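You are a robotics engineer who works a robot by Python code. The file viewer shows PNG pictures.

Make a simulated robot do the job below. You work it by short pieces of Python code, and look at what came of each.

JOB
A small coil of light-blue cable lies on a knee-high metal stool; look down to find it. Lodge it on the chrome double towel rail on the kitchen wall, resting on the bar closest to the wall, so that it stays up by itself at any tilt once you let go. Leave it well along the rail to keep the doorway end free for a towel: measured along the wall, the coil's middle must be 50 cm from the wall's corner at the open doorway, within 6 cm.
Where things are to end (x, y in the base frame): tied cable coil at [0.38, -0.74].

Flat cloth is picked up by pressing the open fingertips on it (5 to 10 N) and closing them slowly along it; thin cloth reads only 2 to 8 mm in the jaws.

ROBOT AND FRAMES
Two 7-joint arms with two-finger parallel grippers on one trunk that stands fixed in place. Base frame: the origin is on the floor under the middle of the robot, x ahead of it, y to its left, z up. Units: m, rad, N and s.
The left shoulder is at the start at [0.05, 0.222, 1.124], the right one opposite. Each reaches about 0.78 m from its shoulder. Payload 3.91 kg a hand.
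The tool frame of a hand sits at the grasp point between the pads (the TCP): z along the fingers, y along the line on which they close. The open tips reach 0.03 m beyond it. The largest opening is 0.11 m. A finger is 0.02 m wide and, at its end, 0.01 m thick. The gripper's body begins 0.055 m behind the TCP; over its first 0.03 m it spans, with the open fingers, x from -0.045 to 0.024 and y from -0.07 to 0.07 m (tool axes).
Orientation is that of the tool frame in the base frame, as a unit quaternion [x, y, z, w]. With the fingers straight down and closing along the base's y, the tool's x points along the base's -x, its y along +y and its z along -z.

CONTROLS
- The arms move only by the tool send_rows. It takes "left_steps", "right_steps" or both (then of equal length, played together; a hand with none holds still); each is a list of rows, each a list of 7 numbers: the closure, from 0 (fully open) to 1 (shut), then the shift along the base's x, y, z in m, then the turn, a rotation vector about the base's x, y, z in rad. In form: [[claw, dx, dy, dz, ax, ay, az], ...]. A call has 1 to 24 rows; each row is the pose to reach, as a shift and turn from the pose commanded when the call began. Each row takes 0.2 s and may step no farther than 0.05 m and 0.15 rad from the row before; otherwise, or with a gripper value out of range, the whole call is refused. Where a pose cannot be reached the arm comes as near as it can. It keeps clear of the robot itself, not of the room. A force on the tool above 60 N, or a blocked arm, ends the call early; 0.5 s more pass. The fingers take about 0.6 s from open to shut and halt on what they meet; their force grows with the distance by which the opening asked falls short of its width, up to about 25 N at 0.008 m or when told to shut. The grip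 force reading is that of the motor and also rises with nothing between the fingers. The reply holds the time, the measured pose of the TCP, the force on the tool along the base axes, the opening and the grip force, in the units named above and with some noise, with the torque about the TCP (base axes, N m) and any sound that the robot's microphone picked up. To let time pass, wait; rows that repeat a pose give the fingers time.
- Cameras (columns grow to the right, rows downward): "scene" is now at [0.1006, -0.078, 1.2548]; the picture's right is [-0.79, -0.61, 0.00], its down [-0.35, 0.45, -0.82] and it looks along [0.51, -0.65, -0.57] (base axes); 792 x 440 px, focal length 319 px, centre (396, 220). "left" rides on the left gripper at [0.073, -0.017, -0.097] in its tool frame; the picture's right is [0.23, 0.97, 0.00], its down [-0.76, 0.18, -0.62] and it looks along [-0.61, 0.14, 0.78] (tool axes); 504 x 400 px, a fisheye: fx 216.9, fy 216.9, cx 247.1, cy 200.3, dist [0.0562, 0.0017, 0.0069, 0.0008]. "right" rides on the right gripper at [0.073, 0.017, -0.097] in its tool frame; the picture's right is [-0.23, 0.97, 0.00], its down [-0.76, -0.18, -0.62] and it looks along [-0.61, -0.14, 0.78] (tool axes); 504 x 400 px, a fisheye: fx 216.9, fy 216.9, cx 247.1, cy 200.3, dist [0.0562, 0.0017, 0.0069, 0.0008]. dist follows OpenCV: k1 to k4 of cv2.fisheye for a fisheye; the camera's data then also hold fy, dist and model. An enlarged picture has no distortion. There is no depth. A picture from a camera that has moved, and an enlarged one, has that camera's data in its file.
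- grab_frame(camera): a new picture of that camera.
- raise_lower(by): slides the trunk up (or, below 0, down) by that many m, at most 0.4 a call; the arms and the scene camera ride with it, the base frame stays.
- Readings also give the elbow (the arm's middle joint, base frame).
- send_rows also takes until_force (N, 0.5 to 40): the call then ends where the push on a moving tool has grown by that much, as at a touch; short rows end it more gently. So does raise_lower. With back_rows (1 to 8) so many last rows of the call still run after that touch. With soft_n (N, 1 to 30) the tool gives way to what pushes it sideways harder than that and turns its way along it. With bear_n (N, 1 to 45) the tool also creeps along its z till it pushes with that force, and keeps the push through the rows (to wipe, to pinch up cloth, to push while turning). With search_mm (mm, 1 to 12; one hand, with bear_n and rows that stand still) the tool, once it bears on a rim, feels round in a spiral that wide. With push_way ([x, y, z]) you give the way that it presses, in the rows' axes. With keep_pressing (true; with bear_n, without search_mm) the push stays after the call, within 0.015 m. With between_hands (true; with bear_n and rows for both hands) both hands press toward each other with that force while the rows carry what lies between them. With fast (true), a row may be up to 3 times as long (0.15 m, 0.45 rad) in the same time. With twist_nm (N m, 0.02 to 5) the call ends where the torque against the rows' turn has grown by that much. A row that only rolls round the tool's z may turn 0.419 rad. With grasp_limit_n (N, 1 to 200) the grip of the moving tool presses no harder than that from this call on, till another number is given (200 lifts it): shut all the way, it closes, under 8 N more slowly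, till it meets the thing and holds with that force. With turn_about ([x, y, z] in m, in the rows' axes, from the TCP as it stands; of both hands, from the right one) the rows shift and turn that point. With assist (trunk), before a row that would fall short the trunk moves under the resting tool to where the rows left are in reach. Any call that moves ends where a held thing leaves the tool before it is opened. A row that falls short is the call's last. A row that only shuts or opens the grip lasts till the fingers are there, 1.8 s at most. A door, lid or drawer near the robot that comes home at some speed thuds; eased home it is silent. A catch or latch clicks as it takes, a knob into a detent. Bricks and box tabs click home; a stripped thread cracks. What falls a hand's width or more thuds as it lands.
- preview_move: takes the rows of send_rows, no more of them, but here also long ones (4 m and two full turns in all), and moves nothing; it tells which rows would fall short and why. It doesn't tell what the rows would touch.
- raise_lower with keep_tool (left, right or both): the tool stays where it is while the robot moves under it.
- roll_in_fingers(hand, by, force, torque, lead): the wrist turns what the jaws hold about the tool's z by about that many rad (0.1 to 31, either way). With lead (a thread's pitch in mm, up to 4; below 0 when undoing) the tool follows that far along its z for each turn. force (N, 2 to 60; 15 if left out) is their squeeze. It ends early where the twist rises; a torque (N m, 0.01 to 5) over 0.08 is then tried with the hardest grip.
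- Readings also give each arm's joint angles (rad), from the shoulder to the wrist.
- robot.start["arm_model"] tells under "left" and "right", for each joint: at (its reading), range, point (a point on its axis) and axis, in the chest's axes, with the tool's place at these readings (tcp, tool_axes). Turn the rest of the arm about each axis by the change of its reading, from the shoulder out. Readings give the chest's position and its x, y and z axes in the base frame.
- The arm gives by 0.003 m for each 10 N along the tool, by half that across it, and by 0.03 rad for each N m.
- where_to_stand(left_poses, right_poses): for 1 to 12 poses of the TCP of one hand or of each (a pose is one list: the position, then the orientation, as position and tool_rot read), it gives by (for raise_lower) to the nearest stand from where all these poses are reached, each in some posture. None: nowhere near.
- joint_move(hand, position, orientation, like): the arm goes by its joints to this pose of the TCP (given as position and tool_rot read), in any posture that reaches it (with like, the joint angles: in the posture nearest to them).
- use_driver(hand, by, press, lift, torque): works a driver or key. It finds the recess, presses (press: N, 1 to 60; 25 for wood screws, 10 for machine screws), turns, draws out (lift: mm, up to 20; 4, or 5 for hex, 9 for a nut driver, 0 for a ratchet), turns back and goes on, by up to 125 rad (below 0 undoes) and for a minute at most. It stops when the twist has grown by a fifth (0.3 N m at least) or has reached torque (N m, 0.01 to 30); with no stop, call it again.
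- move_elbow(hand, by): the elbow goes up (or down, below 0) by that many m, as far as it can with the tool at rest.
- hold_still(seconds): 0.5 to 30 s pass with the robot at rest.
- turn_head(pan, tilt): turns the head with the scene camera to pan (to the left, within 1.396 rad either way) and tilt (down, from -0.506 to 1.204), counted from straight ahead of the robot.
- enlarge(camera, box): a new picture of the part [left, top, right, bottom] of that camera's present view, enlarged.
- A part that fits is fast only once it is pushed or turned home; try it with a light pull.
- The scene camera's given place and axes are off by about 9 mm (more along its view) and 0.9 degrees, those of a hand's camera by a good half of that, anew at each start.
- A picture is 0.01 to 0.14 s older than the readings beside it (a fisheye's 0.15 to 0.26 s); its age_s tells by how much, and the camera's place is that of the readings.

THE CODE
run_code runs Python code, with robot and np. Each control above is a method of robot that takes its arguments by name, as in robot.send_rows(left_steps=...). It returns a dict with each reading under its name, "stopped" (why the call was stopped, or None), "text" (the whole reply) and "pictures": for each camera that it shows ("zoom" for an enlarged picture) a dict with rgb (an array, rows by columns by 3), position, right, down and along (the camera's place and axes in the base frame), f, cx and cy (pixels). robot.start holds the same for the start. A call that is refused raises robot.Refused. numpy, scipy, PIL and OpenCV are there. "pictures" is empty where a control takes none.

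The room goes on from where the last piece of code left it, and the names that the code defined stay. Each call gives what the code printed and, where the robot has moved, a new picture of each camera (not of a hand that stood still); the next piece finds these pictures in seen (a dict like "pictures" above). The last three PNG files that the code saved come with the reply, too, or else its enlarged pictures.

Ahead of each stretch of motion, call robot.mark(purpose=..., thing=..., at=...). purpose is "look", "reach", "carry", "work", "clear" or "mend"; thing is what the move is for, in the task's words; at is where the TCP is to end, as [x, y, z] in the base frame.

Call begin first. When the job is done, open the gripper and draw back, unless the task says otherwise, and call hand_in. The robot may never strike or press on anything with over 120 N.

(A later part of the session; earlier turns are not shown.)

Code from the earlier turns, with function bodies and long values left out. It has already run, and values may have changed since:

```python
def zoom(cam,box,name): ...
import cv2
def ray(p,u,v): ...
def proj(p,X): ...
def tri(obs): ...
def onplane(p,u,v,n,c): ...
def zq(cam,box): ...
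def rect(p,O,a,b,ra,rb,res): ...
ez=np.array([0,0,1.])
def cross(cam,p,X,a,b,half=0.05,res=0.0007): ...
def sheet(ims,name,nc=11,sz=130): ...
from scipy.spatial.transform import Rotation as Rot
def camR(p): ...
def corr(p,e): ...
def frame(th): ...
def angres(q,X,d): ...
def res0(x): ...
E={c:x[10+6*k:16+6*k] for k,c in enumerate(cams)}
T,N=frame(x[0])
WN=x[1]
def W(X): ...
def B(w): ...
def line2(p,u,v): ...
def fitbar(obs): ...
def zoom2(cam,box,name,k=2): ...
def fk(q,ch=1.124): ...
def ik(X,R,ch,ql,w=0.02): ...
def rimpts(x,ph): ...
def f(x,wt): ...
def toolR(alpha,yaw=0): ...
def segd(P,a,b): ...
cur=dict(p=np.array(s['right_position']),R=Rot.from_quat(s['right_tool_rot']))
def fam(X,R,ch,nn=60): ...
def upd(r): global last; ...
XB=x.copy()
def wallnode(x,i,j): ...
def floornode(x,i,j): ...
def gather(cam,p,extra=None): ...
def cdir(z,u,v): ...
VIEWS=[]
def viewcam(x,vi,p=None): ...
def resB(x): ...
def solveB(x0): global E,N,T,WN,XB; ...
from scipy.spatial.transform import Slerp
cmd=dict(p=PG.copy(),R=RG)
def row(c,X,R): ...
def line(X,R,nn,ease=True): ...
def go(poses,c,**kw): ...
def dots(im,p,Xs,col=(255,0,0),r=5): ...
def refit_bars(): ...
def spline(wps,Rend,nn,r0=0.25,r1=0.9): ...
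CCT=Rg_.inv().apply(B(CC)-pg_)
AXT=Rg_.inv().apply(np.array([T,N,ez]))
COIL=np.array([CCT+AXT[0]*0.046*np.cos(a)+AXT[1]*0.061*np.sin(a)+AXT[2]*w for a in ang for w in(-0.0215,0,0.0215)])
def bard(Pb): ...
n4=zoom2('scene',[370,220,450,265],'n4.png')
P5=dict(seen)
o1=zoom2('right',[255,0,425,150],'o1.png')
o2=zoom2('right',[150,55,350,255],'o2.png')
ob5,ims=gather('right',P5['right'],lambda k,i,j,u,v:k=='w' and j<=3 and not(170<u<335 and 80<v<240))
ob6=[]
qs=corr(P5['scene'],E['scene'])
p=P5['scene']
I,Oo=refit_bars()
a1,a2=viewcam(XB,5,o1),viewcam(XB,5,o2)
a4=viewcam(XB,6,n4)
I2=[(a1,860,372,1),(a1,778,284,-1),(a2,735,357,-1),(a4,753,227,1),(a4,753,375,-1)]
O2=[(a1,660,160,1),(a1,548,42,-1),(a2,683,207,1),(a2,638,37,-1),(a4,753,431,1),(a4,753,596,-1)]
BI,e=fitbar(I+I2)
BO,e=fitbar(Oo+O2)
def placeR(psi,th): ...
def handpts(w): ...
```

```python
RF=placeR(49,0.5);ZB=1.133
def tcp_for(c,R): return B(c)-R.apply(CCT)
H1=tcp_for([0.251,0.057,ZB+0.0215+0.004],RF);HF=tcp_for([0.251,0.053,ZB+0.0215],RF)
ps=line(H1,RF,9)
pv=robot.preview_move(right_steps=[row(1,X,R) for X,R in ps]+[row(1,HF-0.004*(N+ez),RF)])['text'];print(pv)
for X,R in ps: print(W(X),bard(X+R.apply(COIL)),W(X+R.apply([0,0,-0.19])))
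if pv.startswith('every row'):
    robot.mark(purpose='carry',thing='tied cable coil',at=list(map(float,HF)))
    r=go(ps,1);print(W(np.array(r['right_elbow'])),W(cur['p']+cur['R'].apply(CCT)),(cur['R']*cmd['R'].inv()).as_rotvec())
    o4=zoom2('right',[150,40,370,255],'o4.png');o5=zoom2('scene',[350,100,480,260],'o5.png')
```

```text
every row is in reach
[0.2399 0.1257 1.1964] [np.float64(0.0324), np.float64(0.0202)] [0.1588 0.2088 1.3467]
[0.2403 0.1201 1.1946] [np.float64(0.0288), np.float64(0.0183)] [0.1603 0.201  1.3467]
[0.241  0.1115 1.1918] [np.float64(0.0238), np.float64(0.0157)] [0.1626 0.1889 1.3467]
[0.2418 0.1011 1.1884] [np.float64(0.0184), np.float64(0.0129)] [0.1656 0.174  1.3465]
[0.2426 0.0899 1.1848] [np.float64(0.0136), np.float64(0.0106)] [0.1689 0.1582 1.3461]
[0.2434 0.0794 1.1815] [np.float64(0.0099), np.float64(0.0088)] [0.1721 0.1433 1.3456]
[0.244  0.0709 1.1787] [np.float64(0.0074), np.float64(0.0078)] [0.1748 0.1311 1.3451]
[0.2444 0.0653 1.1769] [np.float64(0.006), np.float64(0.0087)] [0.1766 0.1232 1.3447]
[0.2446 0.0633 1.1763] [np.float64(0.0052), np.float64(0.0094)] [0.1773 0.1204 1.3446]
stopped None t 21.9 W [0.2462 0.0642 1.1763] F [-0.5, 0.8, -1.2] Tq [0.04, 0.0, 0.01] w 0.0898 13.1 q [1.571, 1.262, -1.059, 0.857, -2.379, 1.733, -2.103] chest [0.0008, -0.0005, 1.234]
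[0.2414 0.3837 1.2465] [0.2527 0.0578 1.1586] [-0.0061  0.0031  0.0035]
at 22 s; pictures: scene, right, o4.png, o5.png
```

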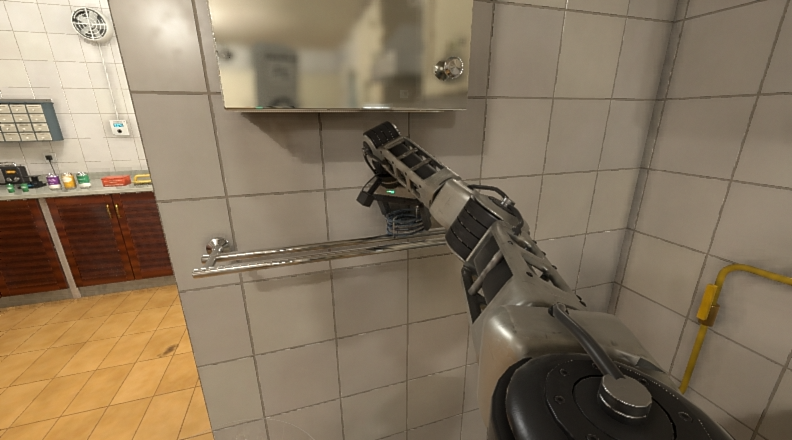

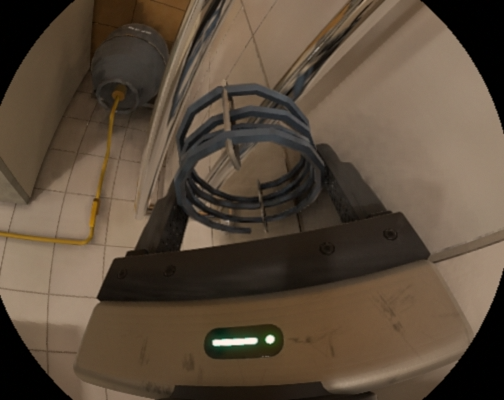

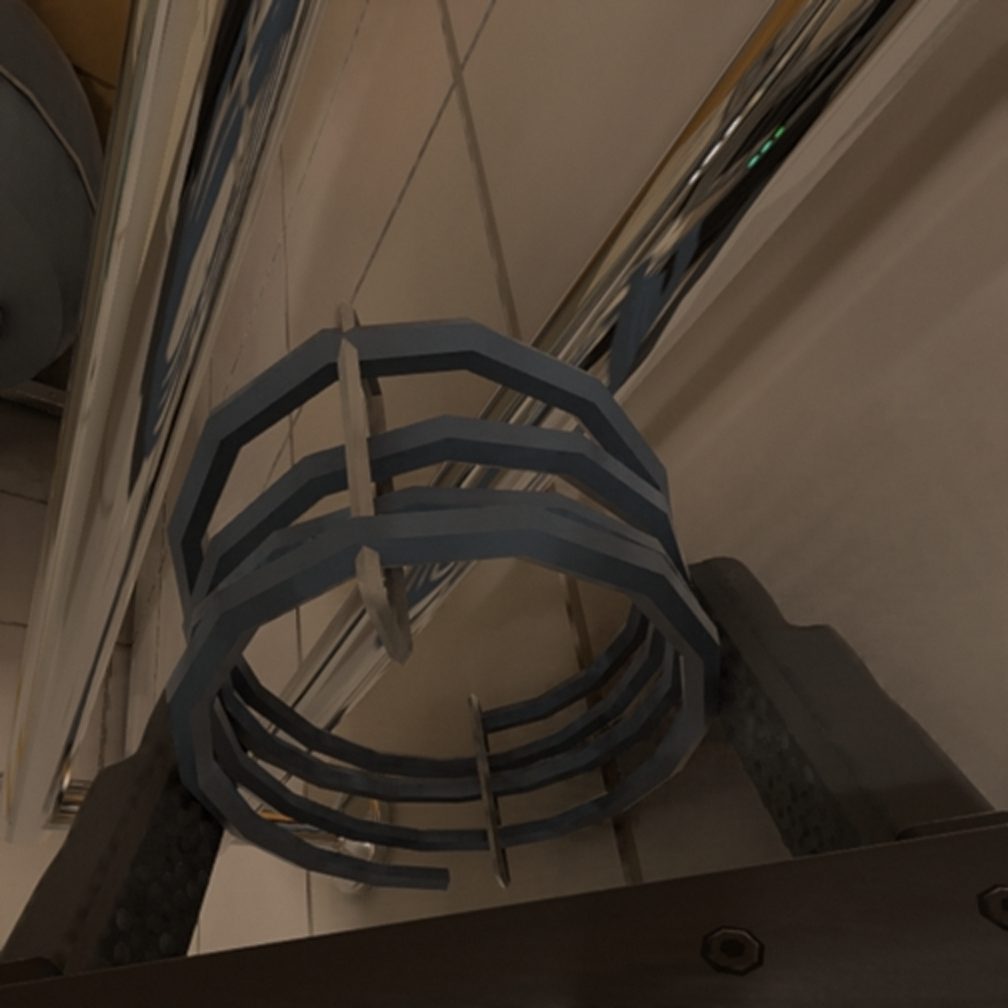

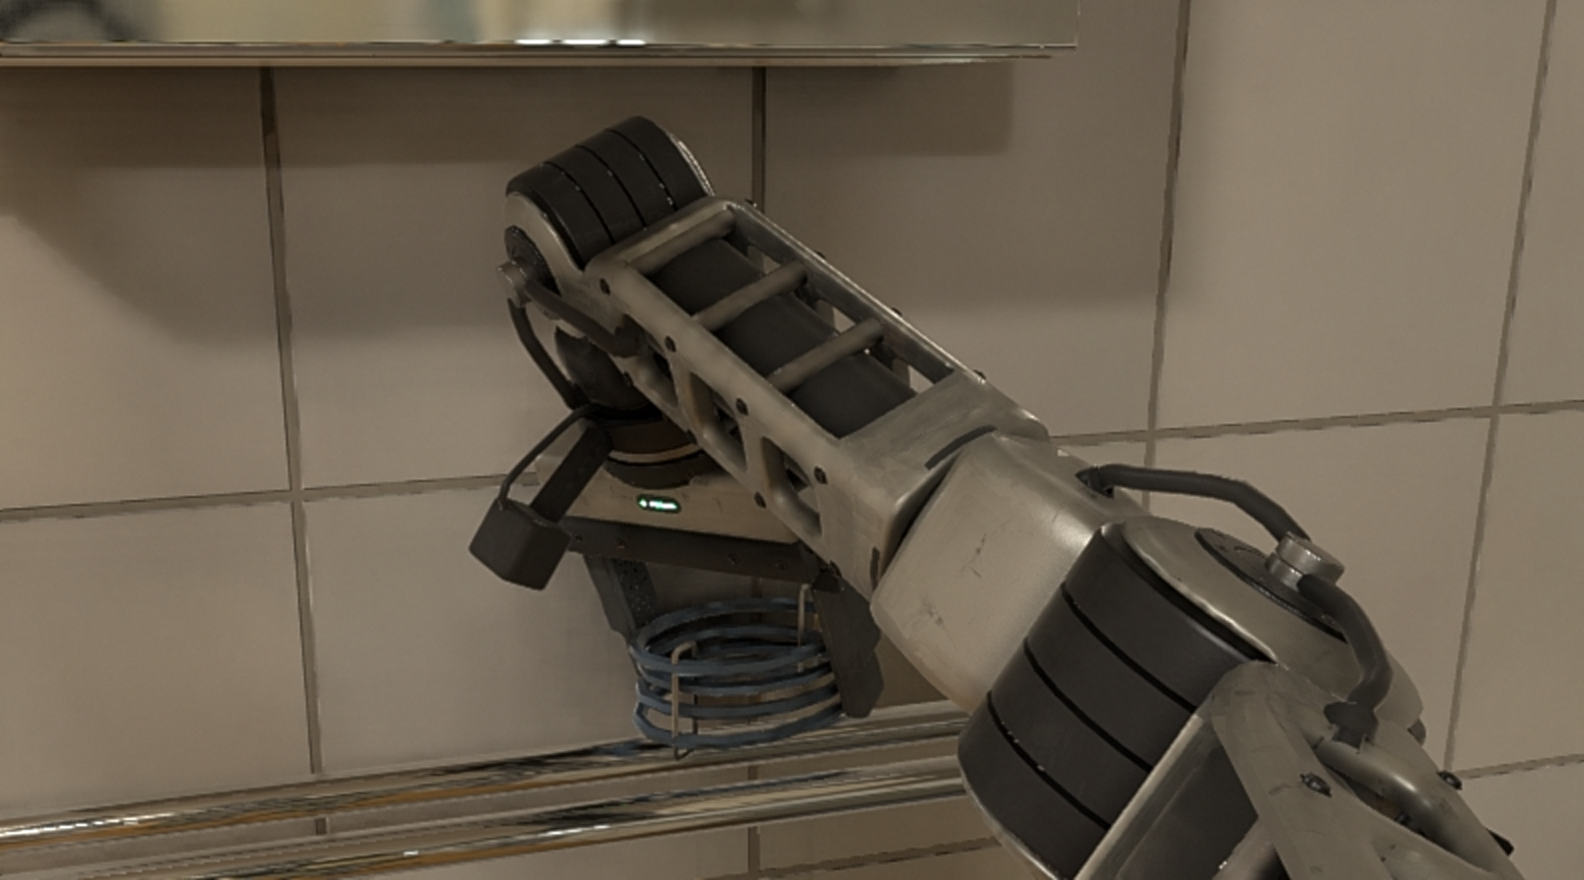

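```python
a5=corr(o4,E['right'])
I3=[(a5,535,338,-1),(a5,775,0,-1),(a5,640,408,1),(a5,955,0,1)]
print(fitbar(I+I2+I3)[0],fitbar(I2+I3))
def fw(r): 
    F=np.array(r['right_force']);return np.array([F@T,F@N,F[2]])
tgt=cmd['p']-0.0065*N-0.003*ez
r=go(line(tgt,RF,8,ease=False),1,until_force=2.0)
print(r['text']);print('centre',W(cur['p']+cur['R'].apply(CCT)),'F',fw(r))
o6=zoom2('right',[150,40,370,255],'o6.png')
```

```text
[0.0579 1.1241 0.0088] (array([0.0577, 1.1238, 0.0089]), array([-0.0003,  0.0009, -0.0007,  0.0002,  0.    , -0.0001, -0.0001,
       -0.0022,  0.0023]))
stopped None t 23.9 W [0.2453 0.0567 1.1724] F [-0.3, 0.4, -1.4] Tq [0.02, 0.01, 0.0] w 0.0898 12.7 q [1.583, 1.234, -1.065, 0.796, -2.395, 1.707, -2.124] chest [0.0008, -0.0005, 1.234]
time_s: 23.9
left_position: [0.3363, -0.0588, 1.4335]
left_tool_rot: [-0.001, 1.0, -0.001, 0.001]
left_force: [-0.3, -0.1, 0.4]
left_wrist_torque: [0.03, 0.05, -0.01]
left_gripper_width: 0.1101
left_grip_force: 0.1
left_joint angles: [2.632, -0.173, -1.869, 0.756, -0.485, 2.011, -2.117]
left_elbow: [0.1967, 0.1538, 1.4833]
right_position: [0.3863, -0.735, 1.1724]
right_tool_rot: [0.708, 0.663, -0.18, 0.162]
right_force: [-0.3, 0.4, -1.4]
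right_wrist_torque: [0.02, 0.01, 0.0]
right_gripper_width: 0.0898
right_grip_force: 12.7
right_joint angles: [1.583, 1.234, -1.065, 0.796, -2.395, 1.707, -2.124]
right_elbow: [0.166, -0.496, 1.245]
right joints allow a turn about the tool's z of: [5.236, -0.873]
trunk travel left (down, up): [-0.476, 0.007]
chest position: [0.0008, -0.0005, 1.234]
chest axes: [[1.0, 0.0, -0.0001], [0.0, 1.0, 0.0001], [0.0001, -0.0001, 1.0]]
head pan, tilt: [-1.1, 0.298]
centre [0.2518 0.0503 1.1547] F [-0.0699  0.4951 -1.4   ]
at 24 s; pictures: scene, right, o6.png
```

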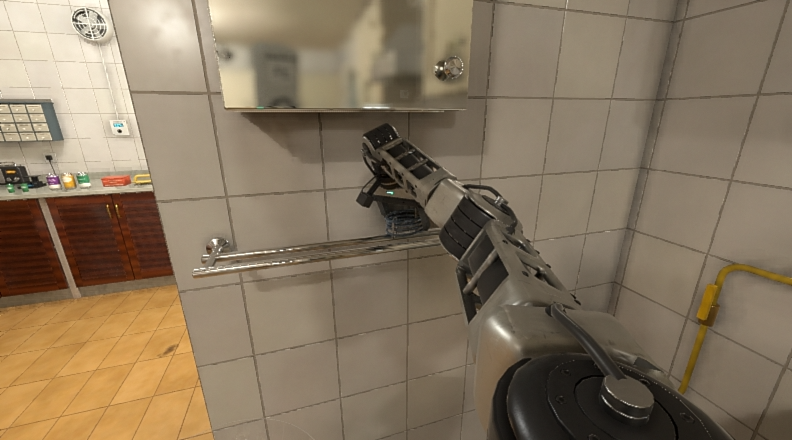

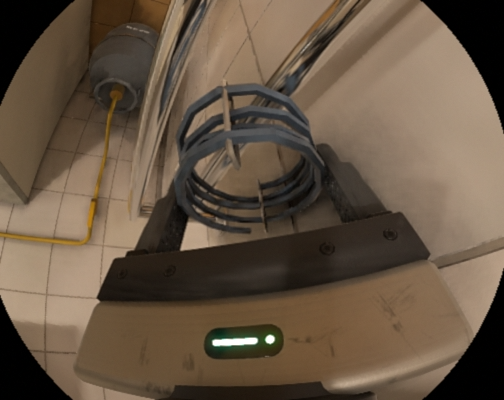

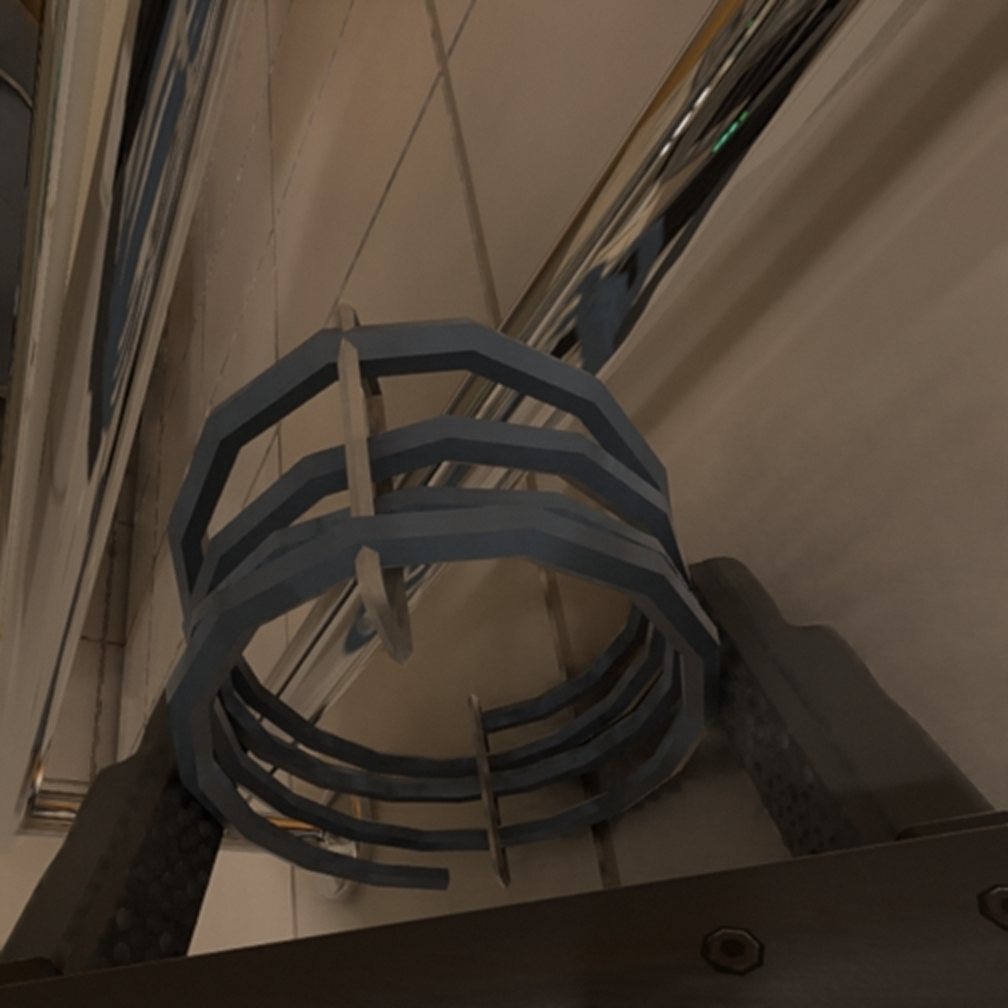

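```python
tgt=cmd['p']+0.001*N-0.007*ez
r=go(line(tgt,RF,10,ease=False),1,until_force=2.0)
print('centre',W(cur['p']+cur['R'].apply(CCT)),'F',fw(r))
o7=zoom2('right',[150,40,370,255],'o7.png');o8=zoom2('scene',[365,190,445,255],'o8.png')
```

```text
stopped stopped in row 3 (right hand): the force on the tool changed by as much as was asked; the commanded pose now lies on the row's line, as far along as the tool got t 25.1 W [0.2447 0.0576 1.172 ] F [0.2, -0.4, 0.3] Tq [0.03, -0.03, -0.02] w 0.0898 12.5 q [1.578, 1.237, -1.063, 0.806, -2.389, 1.707, -2.119] chest [0.0007, -0.0004, 1.234]
time_s: 25.1
left_position: [0.3362, -0.0586, 1.4335]
left_tool_rot: [-0.001, 1.0, -0.001, 0.001]
left_force: [-0.3, 1.1, 0.8]
left_wrist_torque: [0.01, 0.02, -0.01]
left_gripper_width: 0.1101
left_grip_force: 0.1
left_joint angles: [2.632, -0.173, -1.869, 0.756, -0.485, 2.011, -2.117]
left_elbow: [0.1967, 0.1538, 1.4833]
right_position: [0.3861, -0.7339, 1.172]
right_tool_rot: [0.708, 0.663, -0.18, 0.163]
right_force: [0.2, -0.4, 0.3]
right_wrist_torque: [0.03, -0.03, -0.02]
right_gripper_width: 0.0898
right_grip_force: 12.5
right_joint angles: [1.578, 1.237, -1.063, 0.806, -2.389, 1.707, -2.119]
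right_elbow: [0.1639, -0.4991, 1.2452]
right joints allow a turn about the tool's z of: [5.236, -0.873]
trunk travel left (down, up): [-0.476, 0.006]
chest position: [0.0007, -0.0004, 1.234]
chest axes: [[1.0, 0.0, 0.0], [0.0, 1.0, 0.0], [0.0, 0.0, 1.0]]
head pan, tilt: [-1.1, 0.298]
stopped in row 3 (right hand): the force on the tool changed by as much as was asked; the commanded pose now lies on the row's line, as far along as the tool got
centre [0.2512 0.0512 1.1543] F [ 0.1407 -0.4245  0.3   ]
at 25 s; pictures: scene, o7.png, o8.png
```

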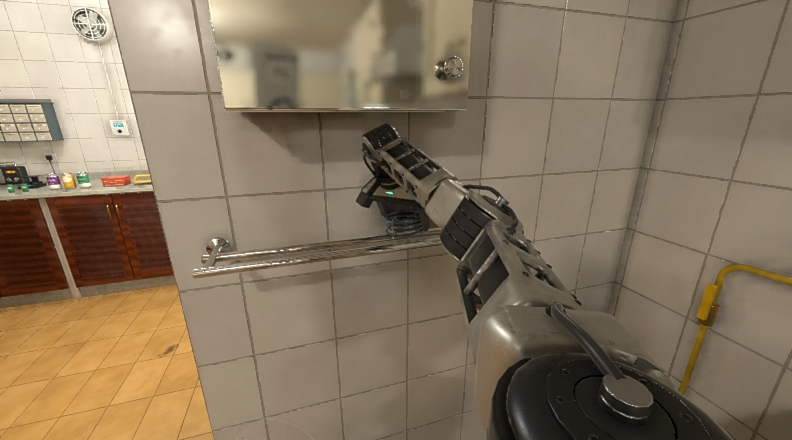

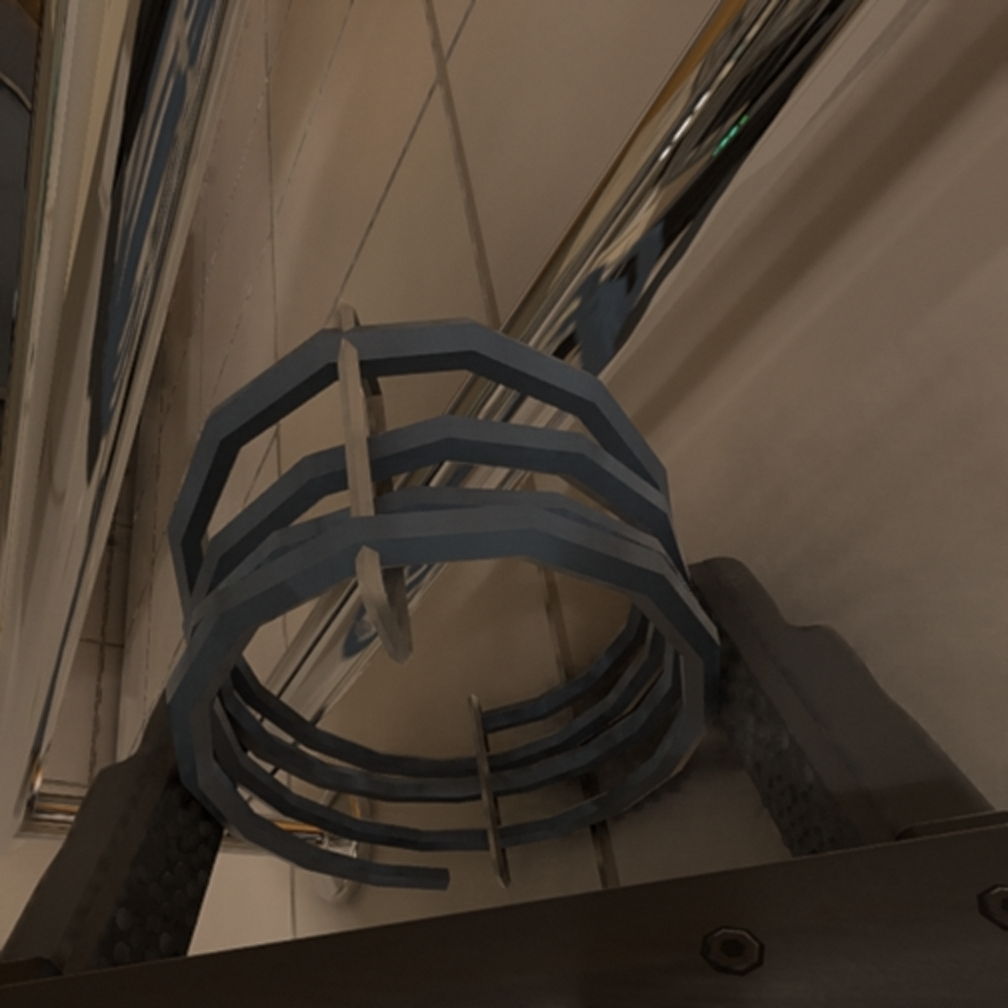

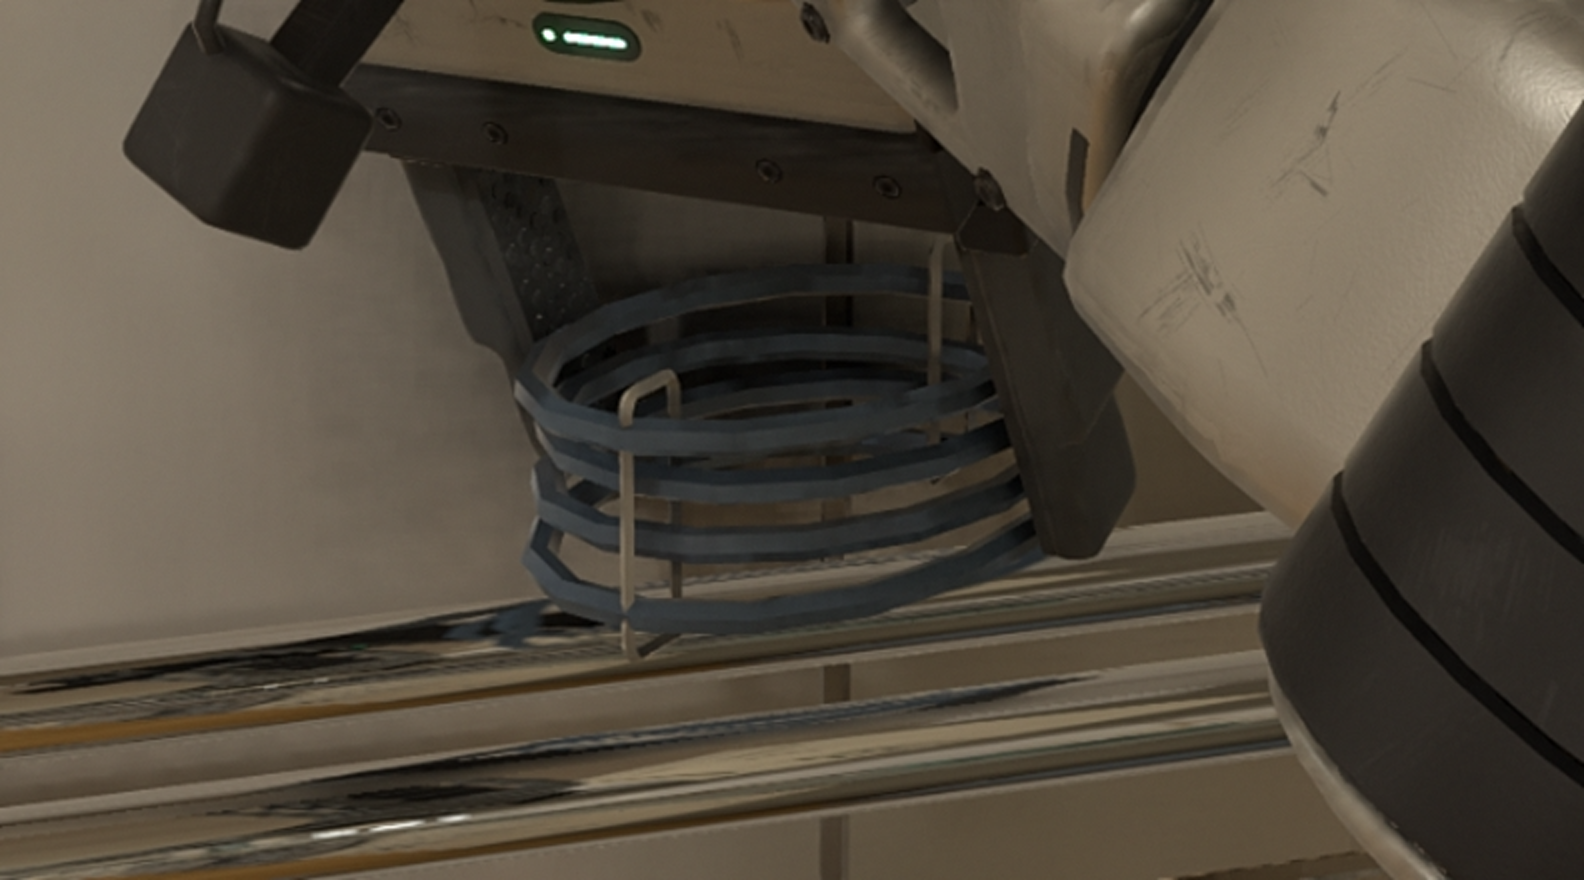

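```python
U=RF.apply(AXT[1]);U[2]=0;U/=np.linalg.norm(U);V=np.cross(ez,U);V*=np.sign(V@N)
END=B([0.14,0.26,1.19])
robot.mark(purpose='clear',thing='tied cable coil',at=list(map(float,END)))
cmd['R']=RF
r=go([(cmd['p'],RF)]*3,1-0.0965/0.11);print('F',fw(r),[l for l in r['text'].split('\n') if 'sound' in l.lower() or 'mean' in l.lower()])
o9=zoom2('right',[150,40,370,255],'o9.png');o10=zoom2('scene',[365,190,445,255],'o10.png')
```

```text
stopped None t 26.1 W [0.2457 0.0581 1.1732] F [-1.5, 0.8, -1.0] Tq [0.04, 0.07, -0.01] w 0.0962 0.0 q [1.587, 1.23, -1.061, 0.785, -2.391, 1.709, -2.128] chest [0.0006, -0.0004, 1.234]
F [ 0.4976  1.6255 -1.    ] ['left_mean force: [-0.15, 0.01, 0.22]', 'right_mean force: [-1.62, 1.45, -0.6]']
at 26 s; pictures: scene, right, o9.png, o10.png
```

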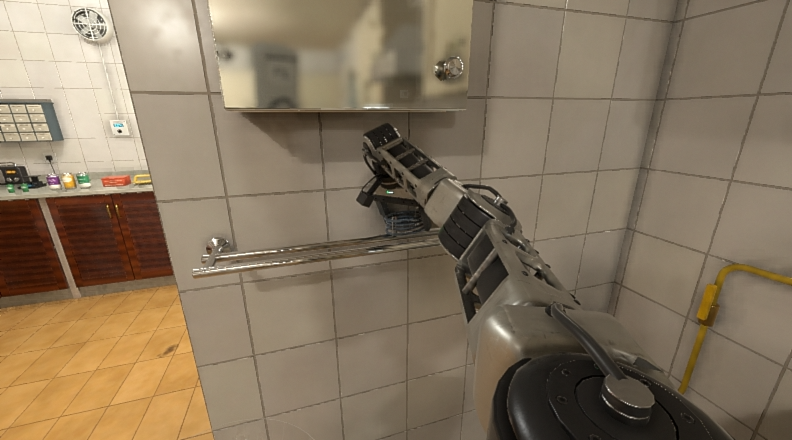

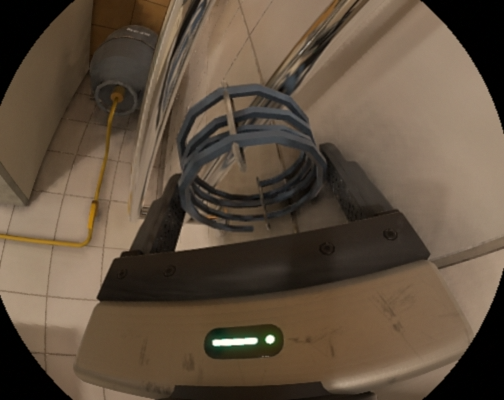

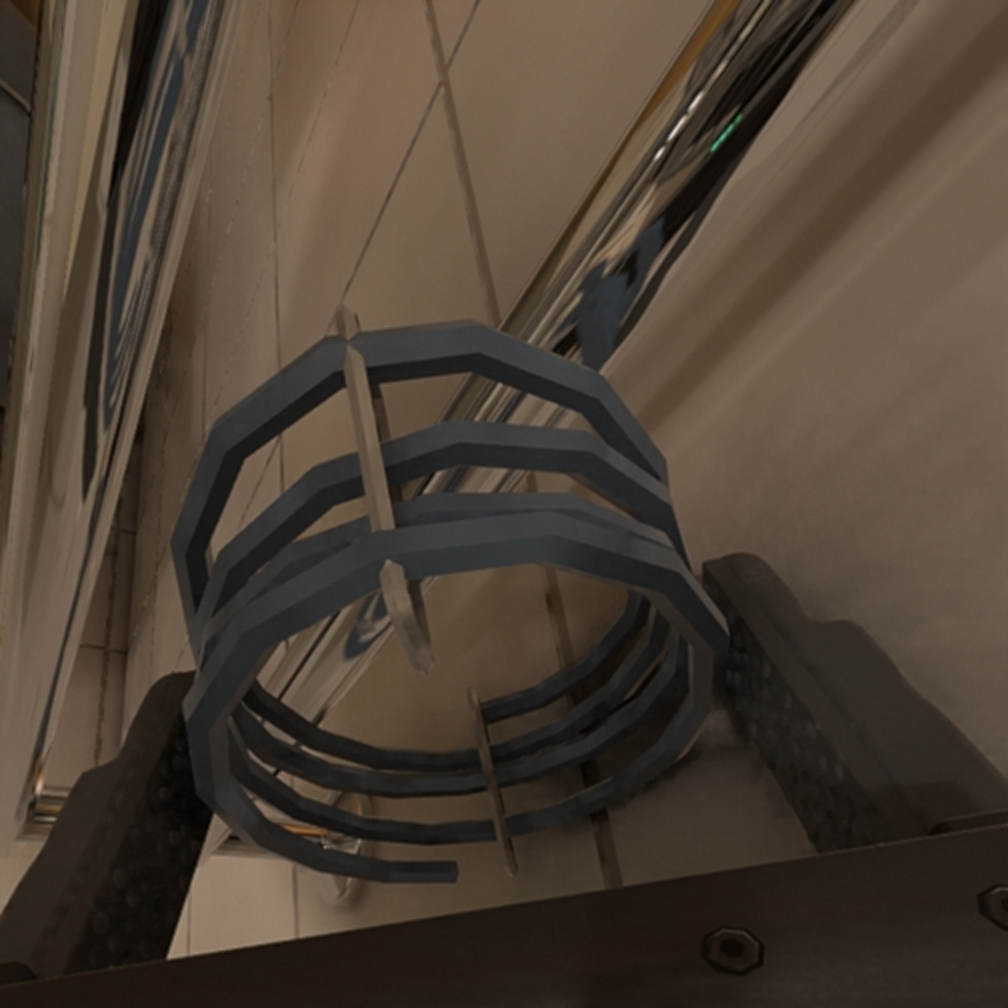

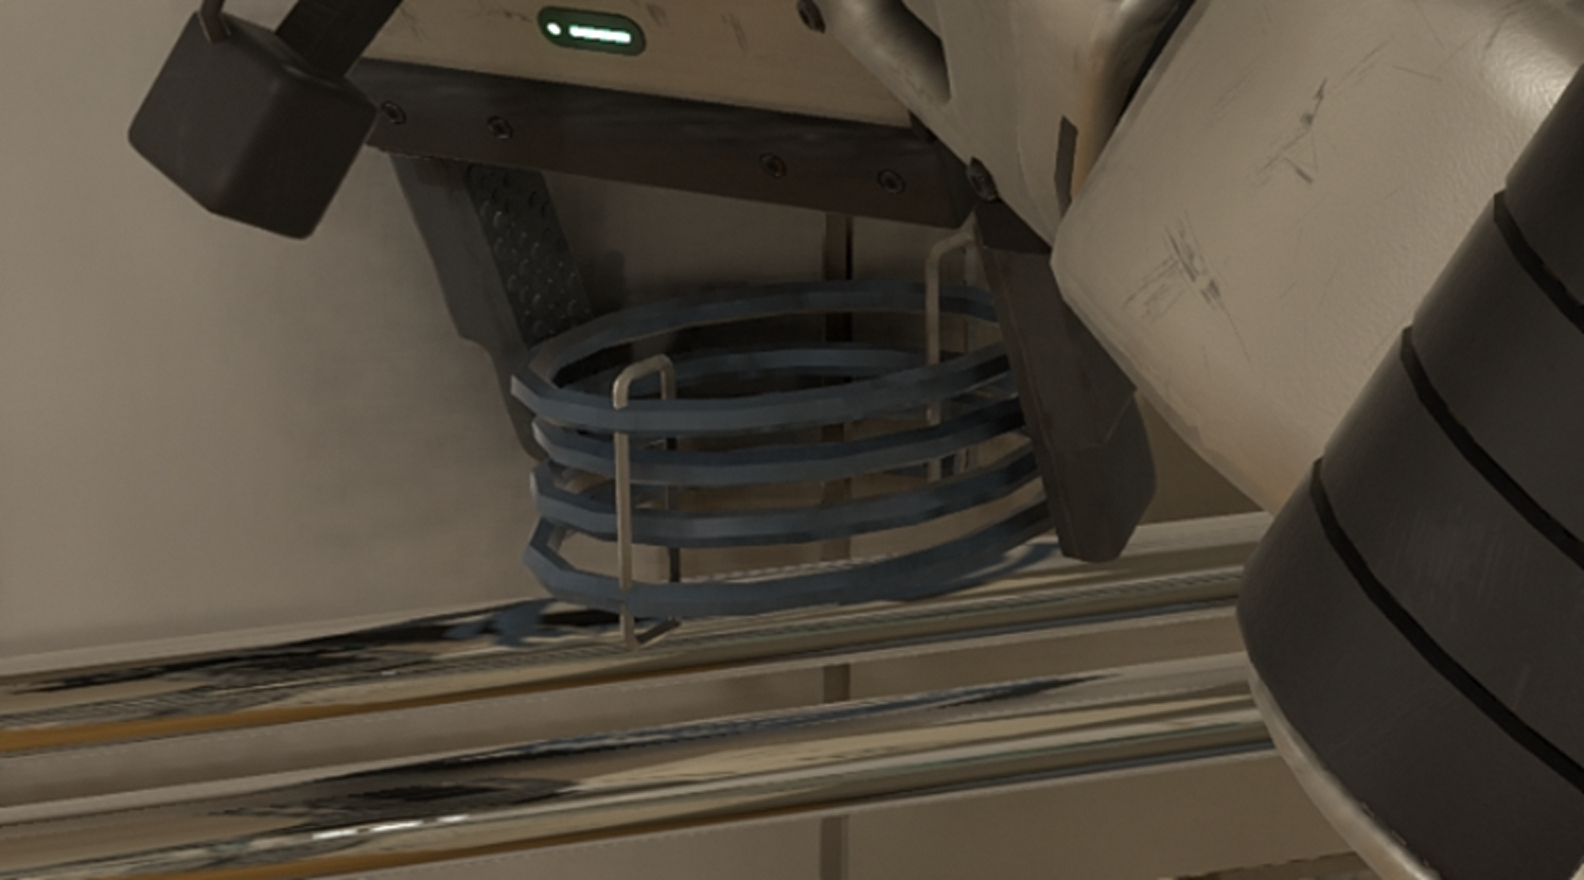

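```python
ds=np.array([1.5,3.5,6,9,13,19,27,38,53,72,96,124,154,182,205,222,232,235])/1000
ws=np.array([0.0965,0.0965,0.1,0.1035,0.107]+[0.11]*(len(ds)-5))
sl=Slerp([0,1],Rot.concatenate([RF,toolR(42,-49)]))
ps=[]
for d in ds:
    a=np.clip((d-0.07)/0.165,0,1)
    ps.append((cmd['p']+U*d-V*min(0.25*d,0.0012)+ez*min(0.12*d,0.007),sl(a)))
cl=np.clip(1-ws/0.11,0,1)
pv=robot.preview_move(right_steps=[row(c,X,R) for c,(X,R) in zip(cl,ps)])['text'];print(pv,W(ps[-1][0]))
if pv.startswith('every row'):
    robot.mark(purpose='clear',thing='tied cable coil',at=list(map(float,ps[-1][0])))
    r=go(ps,cl);print(r['text'])
    o11=zoom2('scene',[365,190,445,255],'o11.png')
    pr=corr(robot.grab_frame(camera='right')['pictures']['right'],E['right']);u,v=proj(pr,B([0.251,0.05,1.154]))[0]
    o12=zoom2('right',[int(u-55),int(v-50),int(u+55),int(v+50)],'o12.png')
```

```text
every row is in reach [0.0665 0.2108 1.179 ]
stopped None t 30.0 W [0.0666 0.2103 1.1795] F [-0.1, -0.2, -1.0] Tq [-0.02, -0.04, -0.02] w 0.11 0.1 q [2.159, 1.223, -2.005, 1.766, -2.028, 2.012, -1.178] chest [0.0007, -0.0004, 1.2342]
time_s: 30.0
left_position: [0.3362, -0.0588, 1.4335]
left_tool_rot: [-0.001, 1.0, -0.001, 0.001]
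left_force: [-0.5, 0.1, 0.2]
left_wrist_torque: [0.03, 0.01, 0.0]
left_gripper_width: 0.1101
left_grip_force: 0.1
left_joint angles: [2.632, -0.173, -1.871, 0.757, -0.485, 2.009, -2.117]
left_elbow: [0.1967, 0.1538, 1.4833]
right_position: [0.4044, -0.5001, 1.1795]
right_tool_rot: [0.682, 0.637, -0.263, 0.244]
right_force: [-0.1, -0.2, -1.0]
right_wrist_torque: [-0.02, -0.04, -0.02]
right_gripper_width: 0.11
right_grip_force: 0.1
right_joint angles: [2.159, 1.223, -2.005, 1.766, -2.028, 2.012, -1.178]
right_elbow: [0.1525, -0.4963, 1.2918]
right joints allow a turn about the tool's z of: [4.189, -1.745]
trunk travel left (down, up): [-0.476, 0.006]
chest position: [0.0007, -0.0004, 1.2342]
chest axes: [[1.0, 0.0, 0.0], [0.0, 1.0, 0.0], [0.0, 0.0, 1.0]]
head pan, tilt: [-1.1, 0.298]
at 30 s; pictures: scene, right, o11.png, o12.png
```

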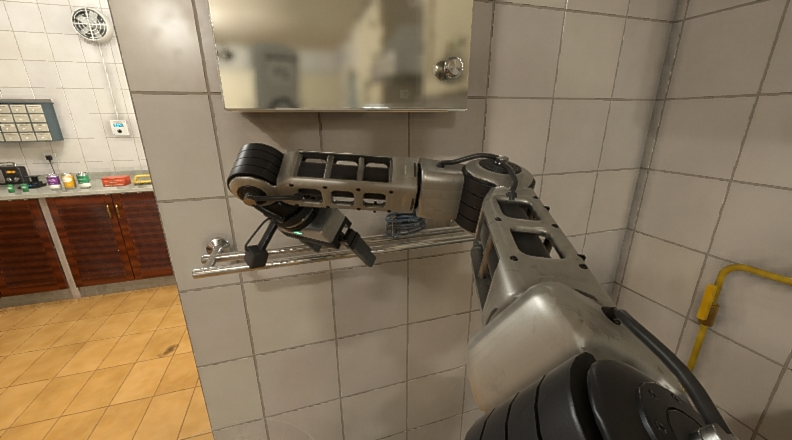

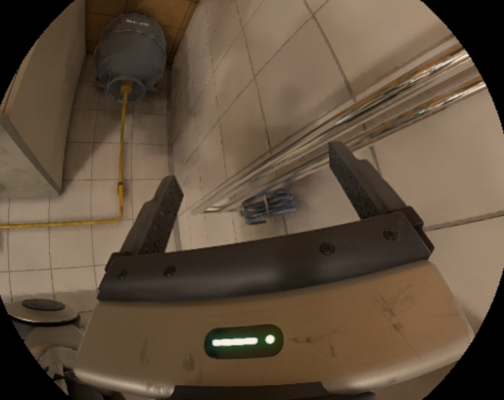

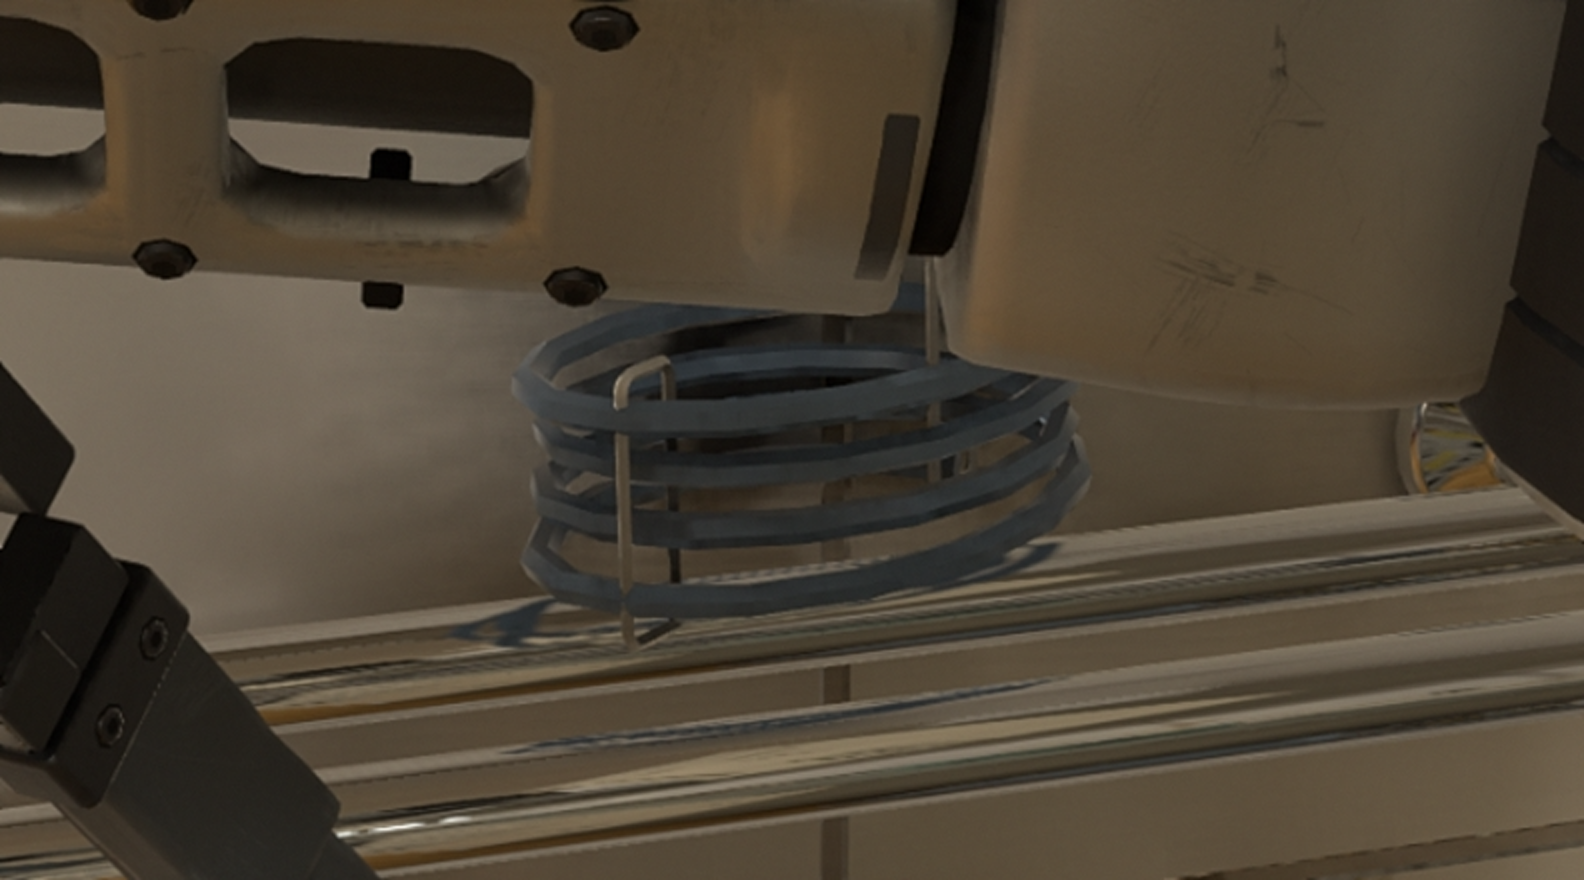

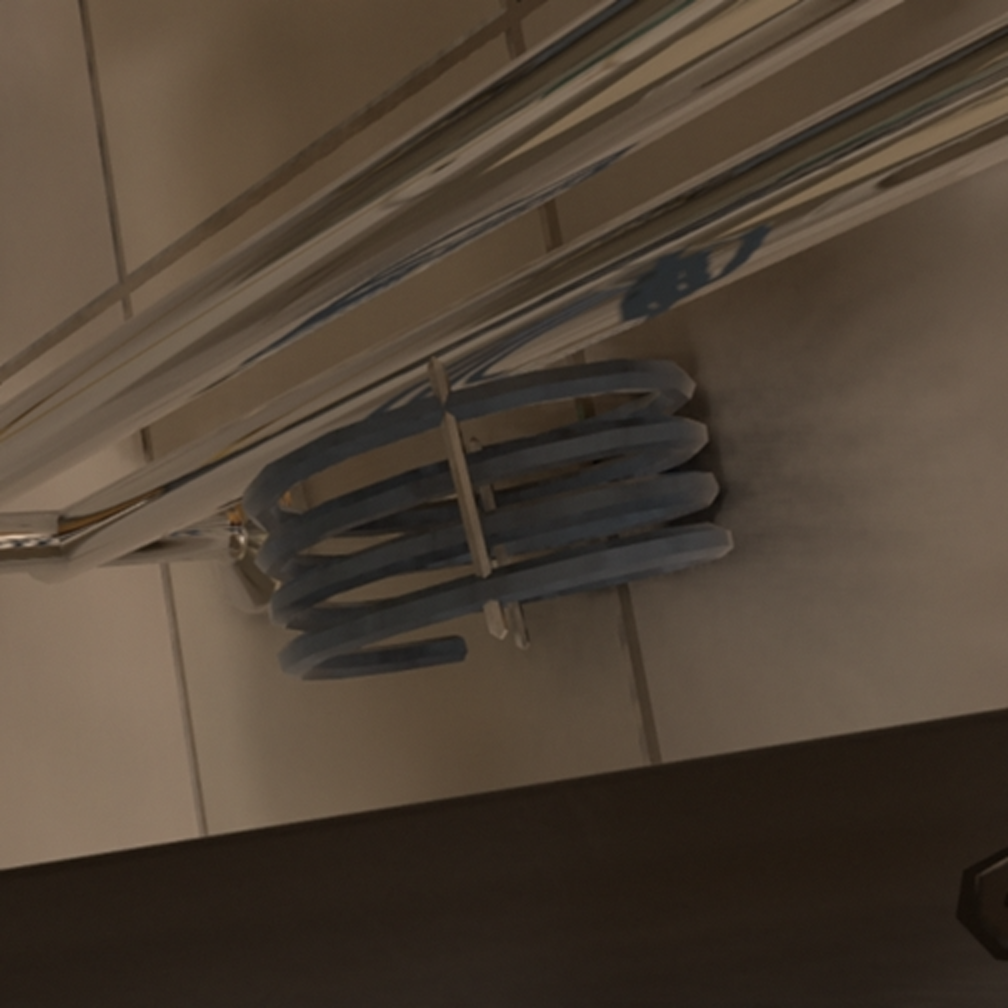

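```python
r=robot.hold_still(seconds=4);print([l for l in r['text'].split('\n') if 'sound' in l.lower() or 'force' in l.lower()])
o13=zoom2('scene',[365,190,445,255],'o13.png');o14=zoom2('right',[int(u-55),int(v-50),int(u+55),int(v+50)],'o14.png')
def shift(a,b,box):
    x0,y0,x1,y1=box;A=a['rgb'][y0:y1,x0:x1].astype(np.float32).mean(2);Bb=b['rgb'][y0-15:y1+15,x0-15:x1+15].astype(np.float32).mean(2)
    m=cv2.matchTemplate(Bb,A,cv2.TM_CCOEFF_NORMED);return np.array(cv2.minMaxLoc(m)[3])-15,m.max()
print(shift(o11,o13,(520,340,900,640)),shift(o12,o14,(270,360,730,680)))
s1,s2=corr(o11,E['scene']),corr(o12,E['right'])
A_,e=tri([(s1,632,645),(s2,436,360)]);print(W(A_),e)
B_,e=tri([(s1,934,478),(s2,474,440)]);print(W(B_),e)
mid=A_+(B_-A_)*0.06/0.105;print('middle',mid,W(mid))
sc=corr(robot.grab_frame(camera='scene')['pictures']['scene'],E['scene'])
cn=np.mean([W(onplane(sc,a,b,N,WN))[0] for a,b in[(131,92),(158,201)]]);print('from corner',W(mid)[0]-cn)
```

```text
['left_force: [-0.3, -0.1, -0.3]', 'left_mean force: [0.04, 0.15, 0.02]', 'left_grip_force: 0.0', 'right_force: [0.0, -0.8, 0.5]', 'right_mean force: [0.19, -0.02, -0.09]', 'right_grip_force: 0.1']
(array([0, 0]), np.float32(0.9963185)) (array([ 2, -4]), np.float32(0.97220945))
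[0.2055 0.094  1.1377] [0.0002, 0.0002]
[0.285  0.0246 1.1343] [0.0008, 0.0008]
middle [ 0.384  -0.7406  1.1358] [0.2509 0.0543 1.1358]
from corner 0.4983885646012487
at 34 s; pictures: scene, o13.png, o14.png
```

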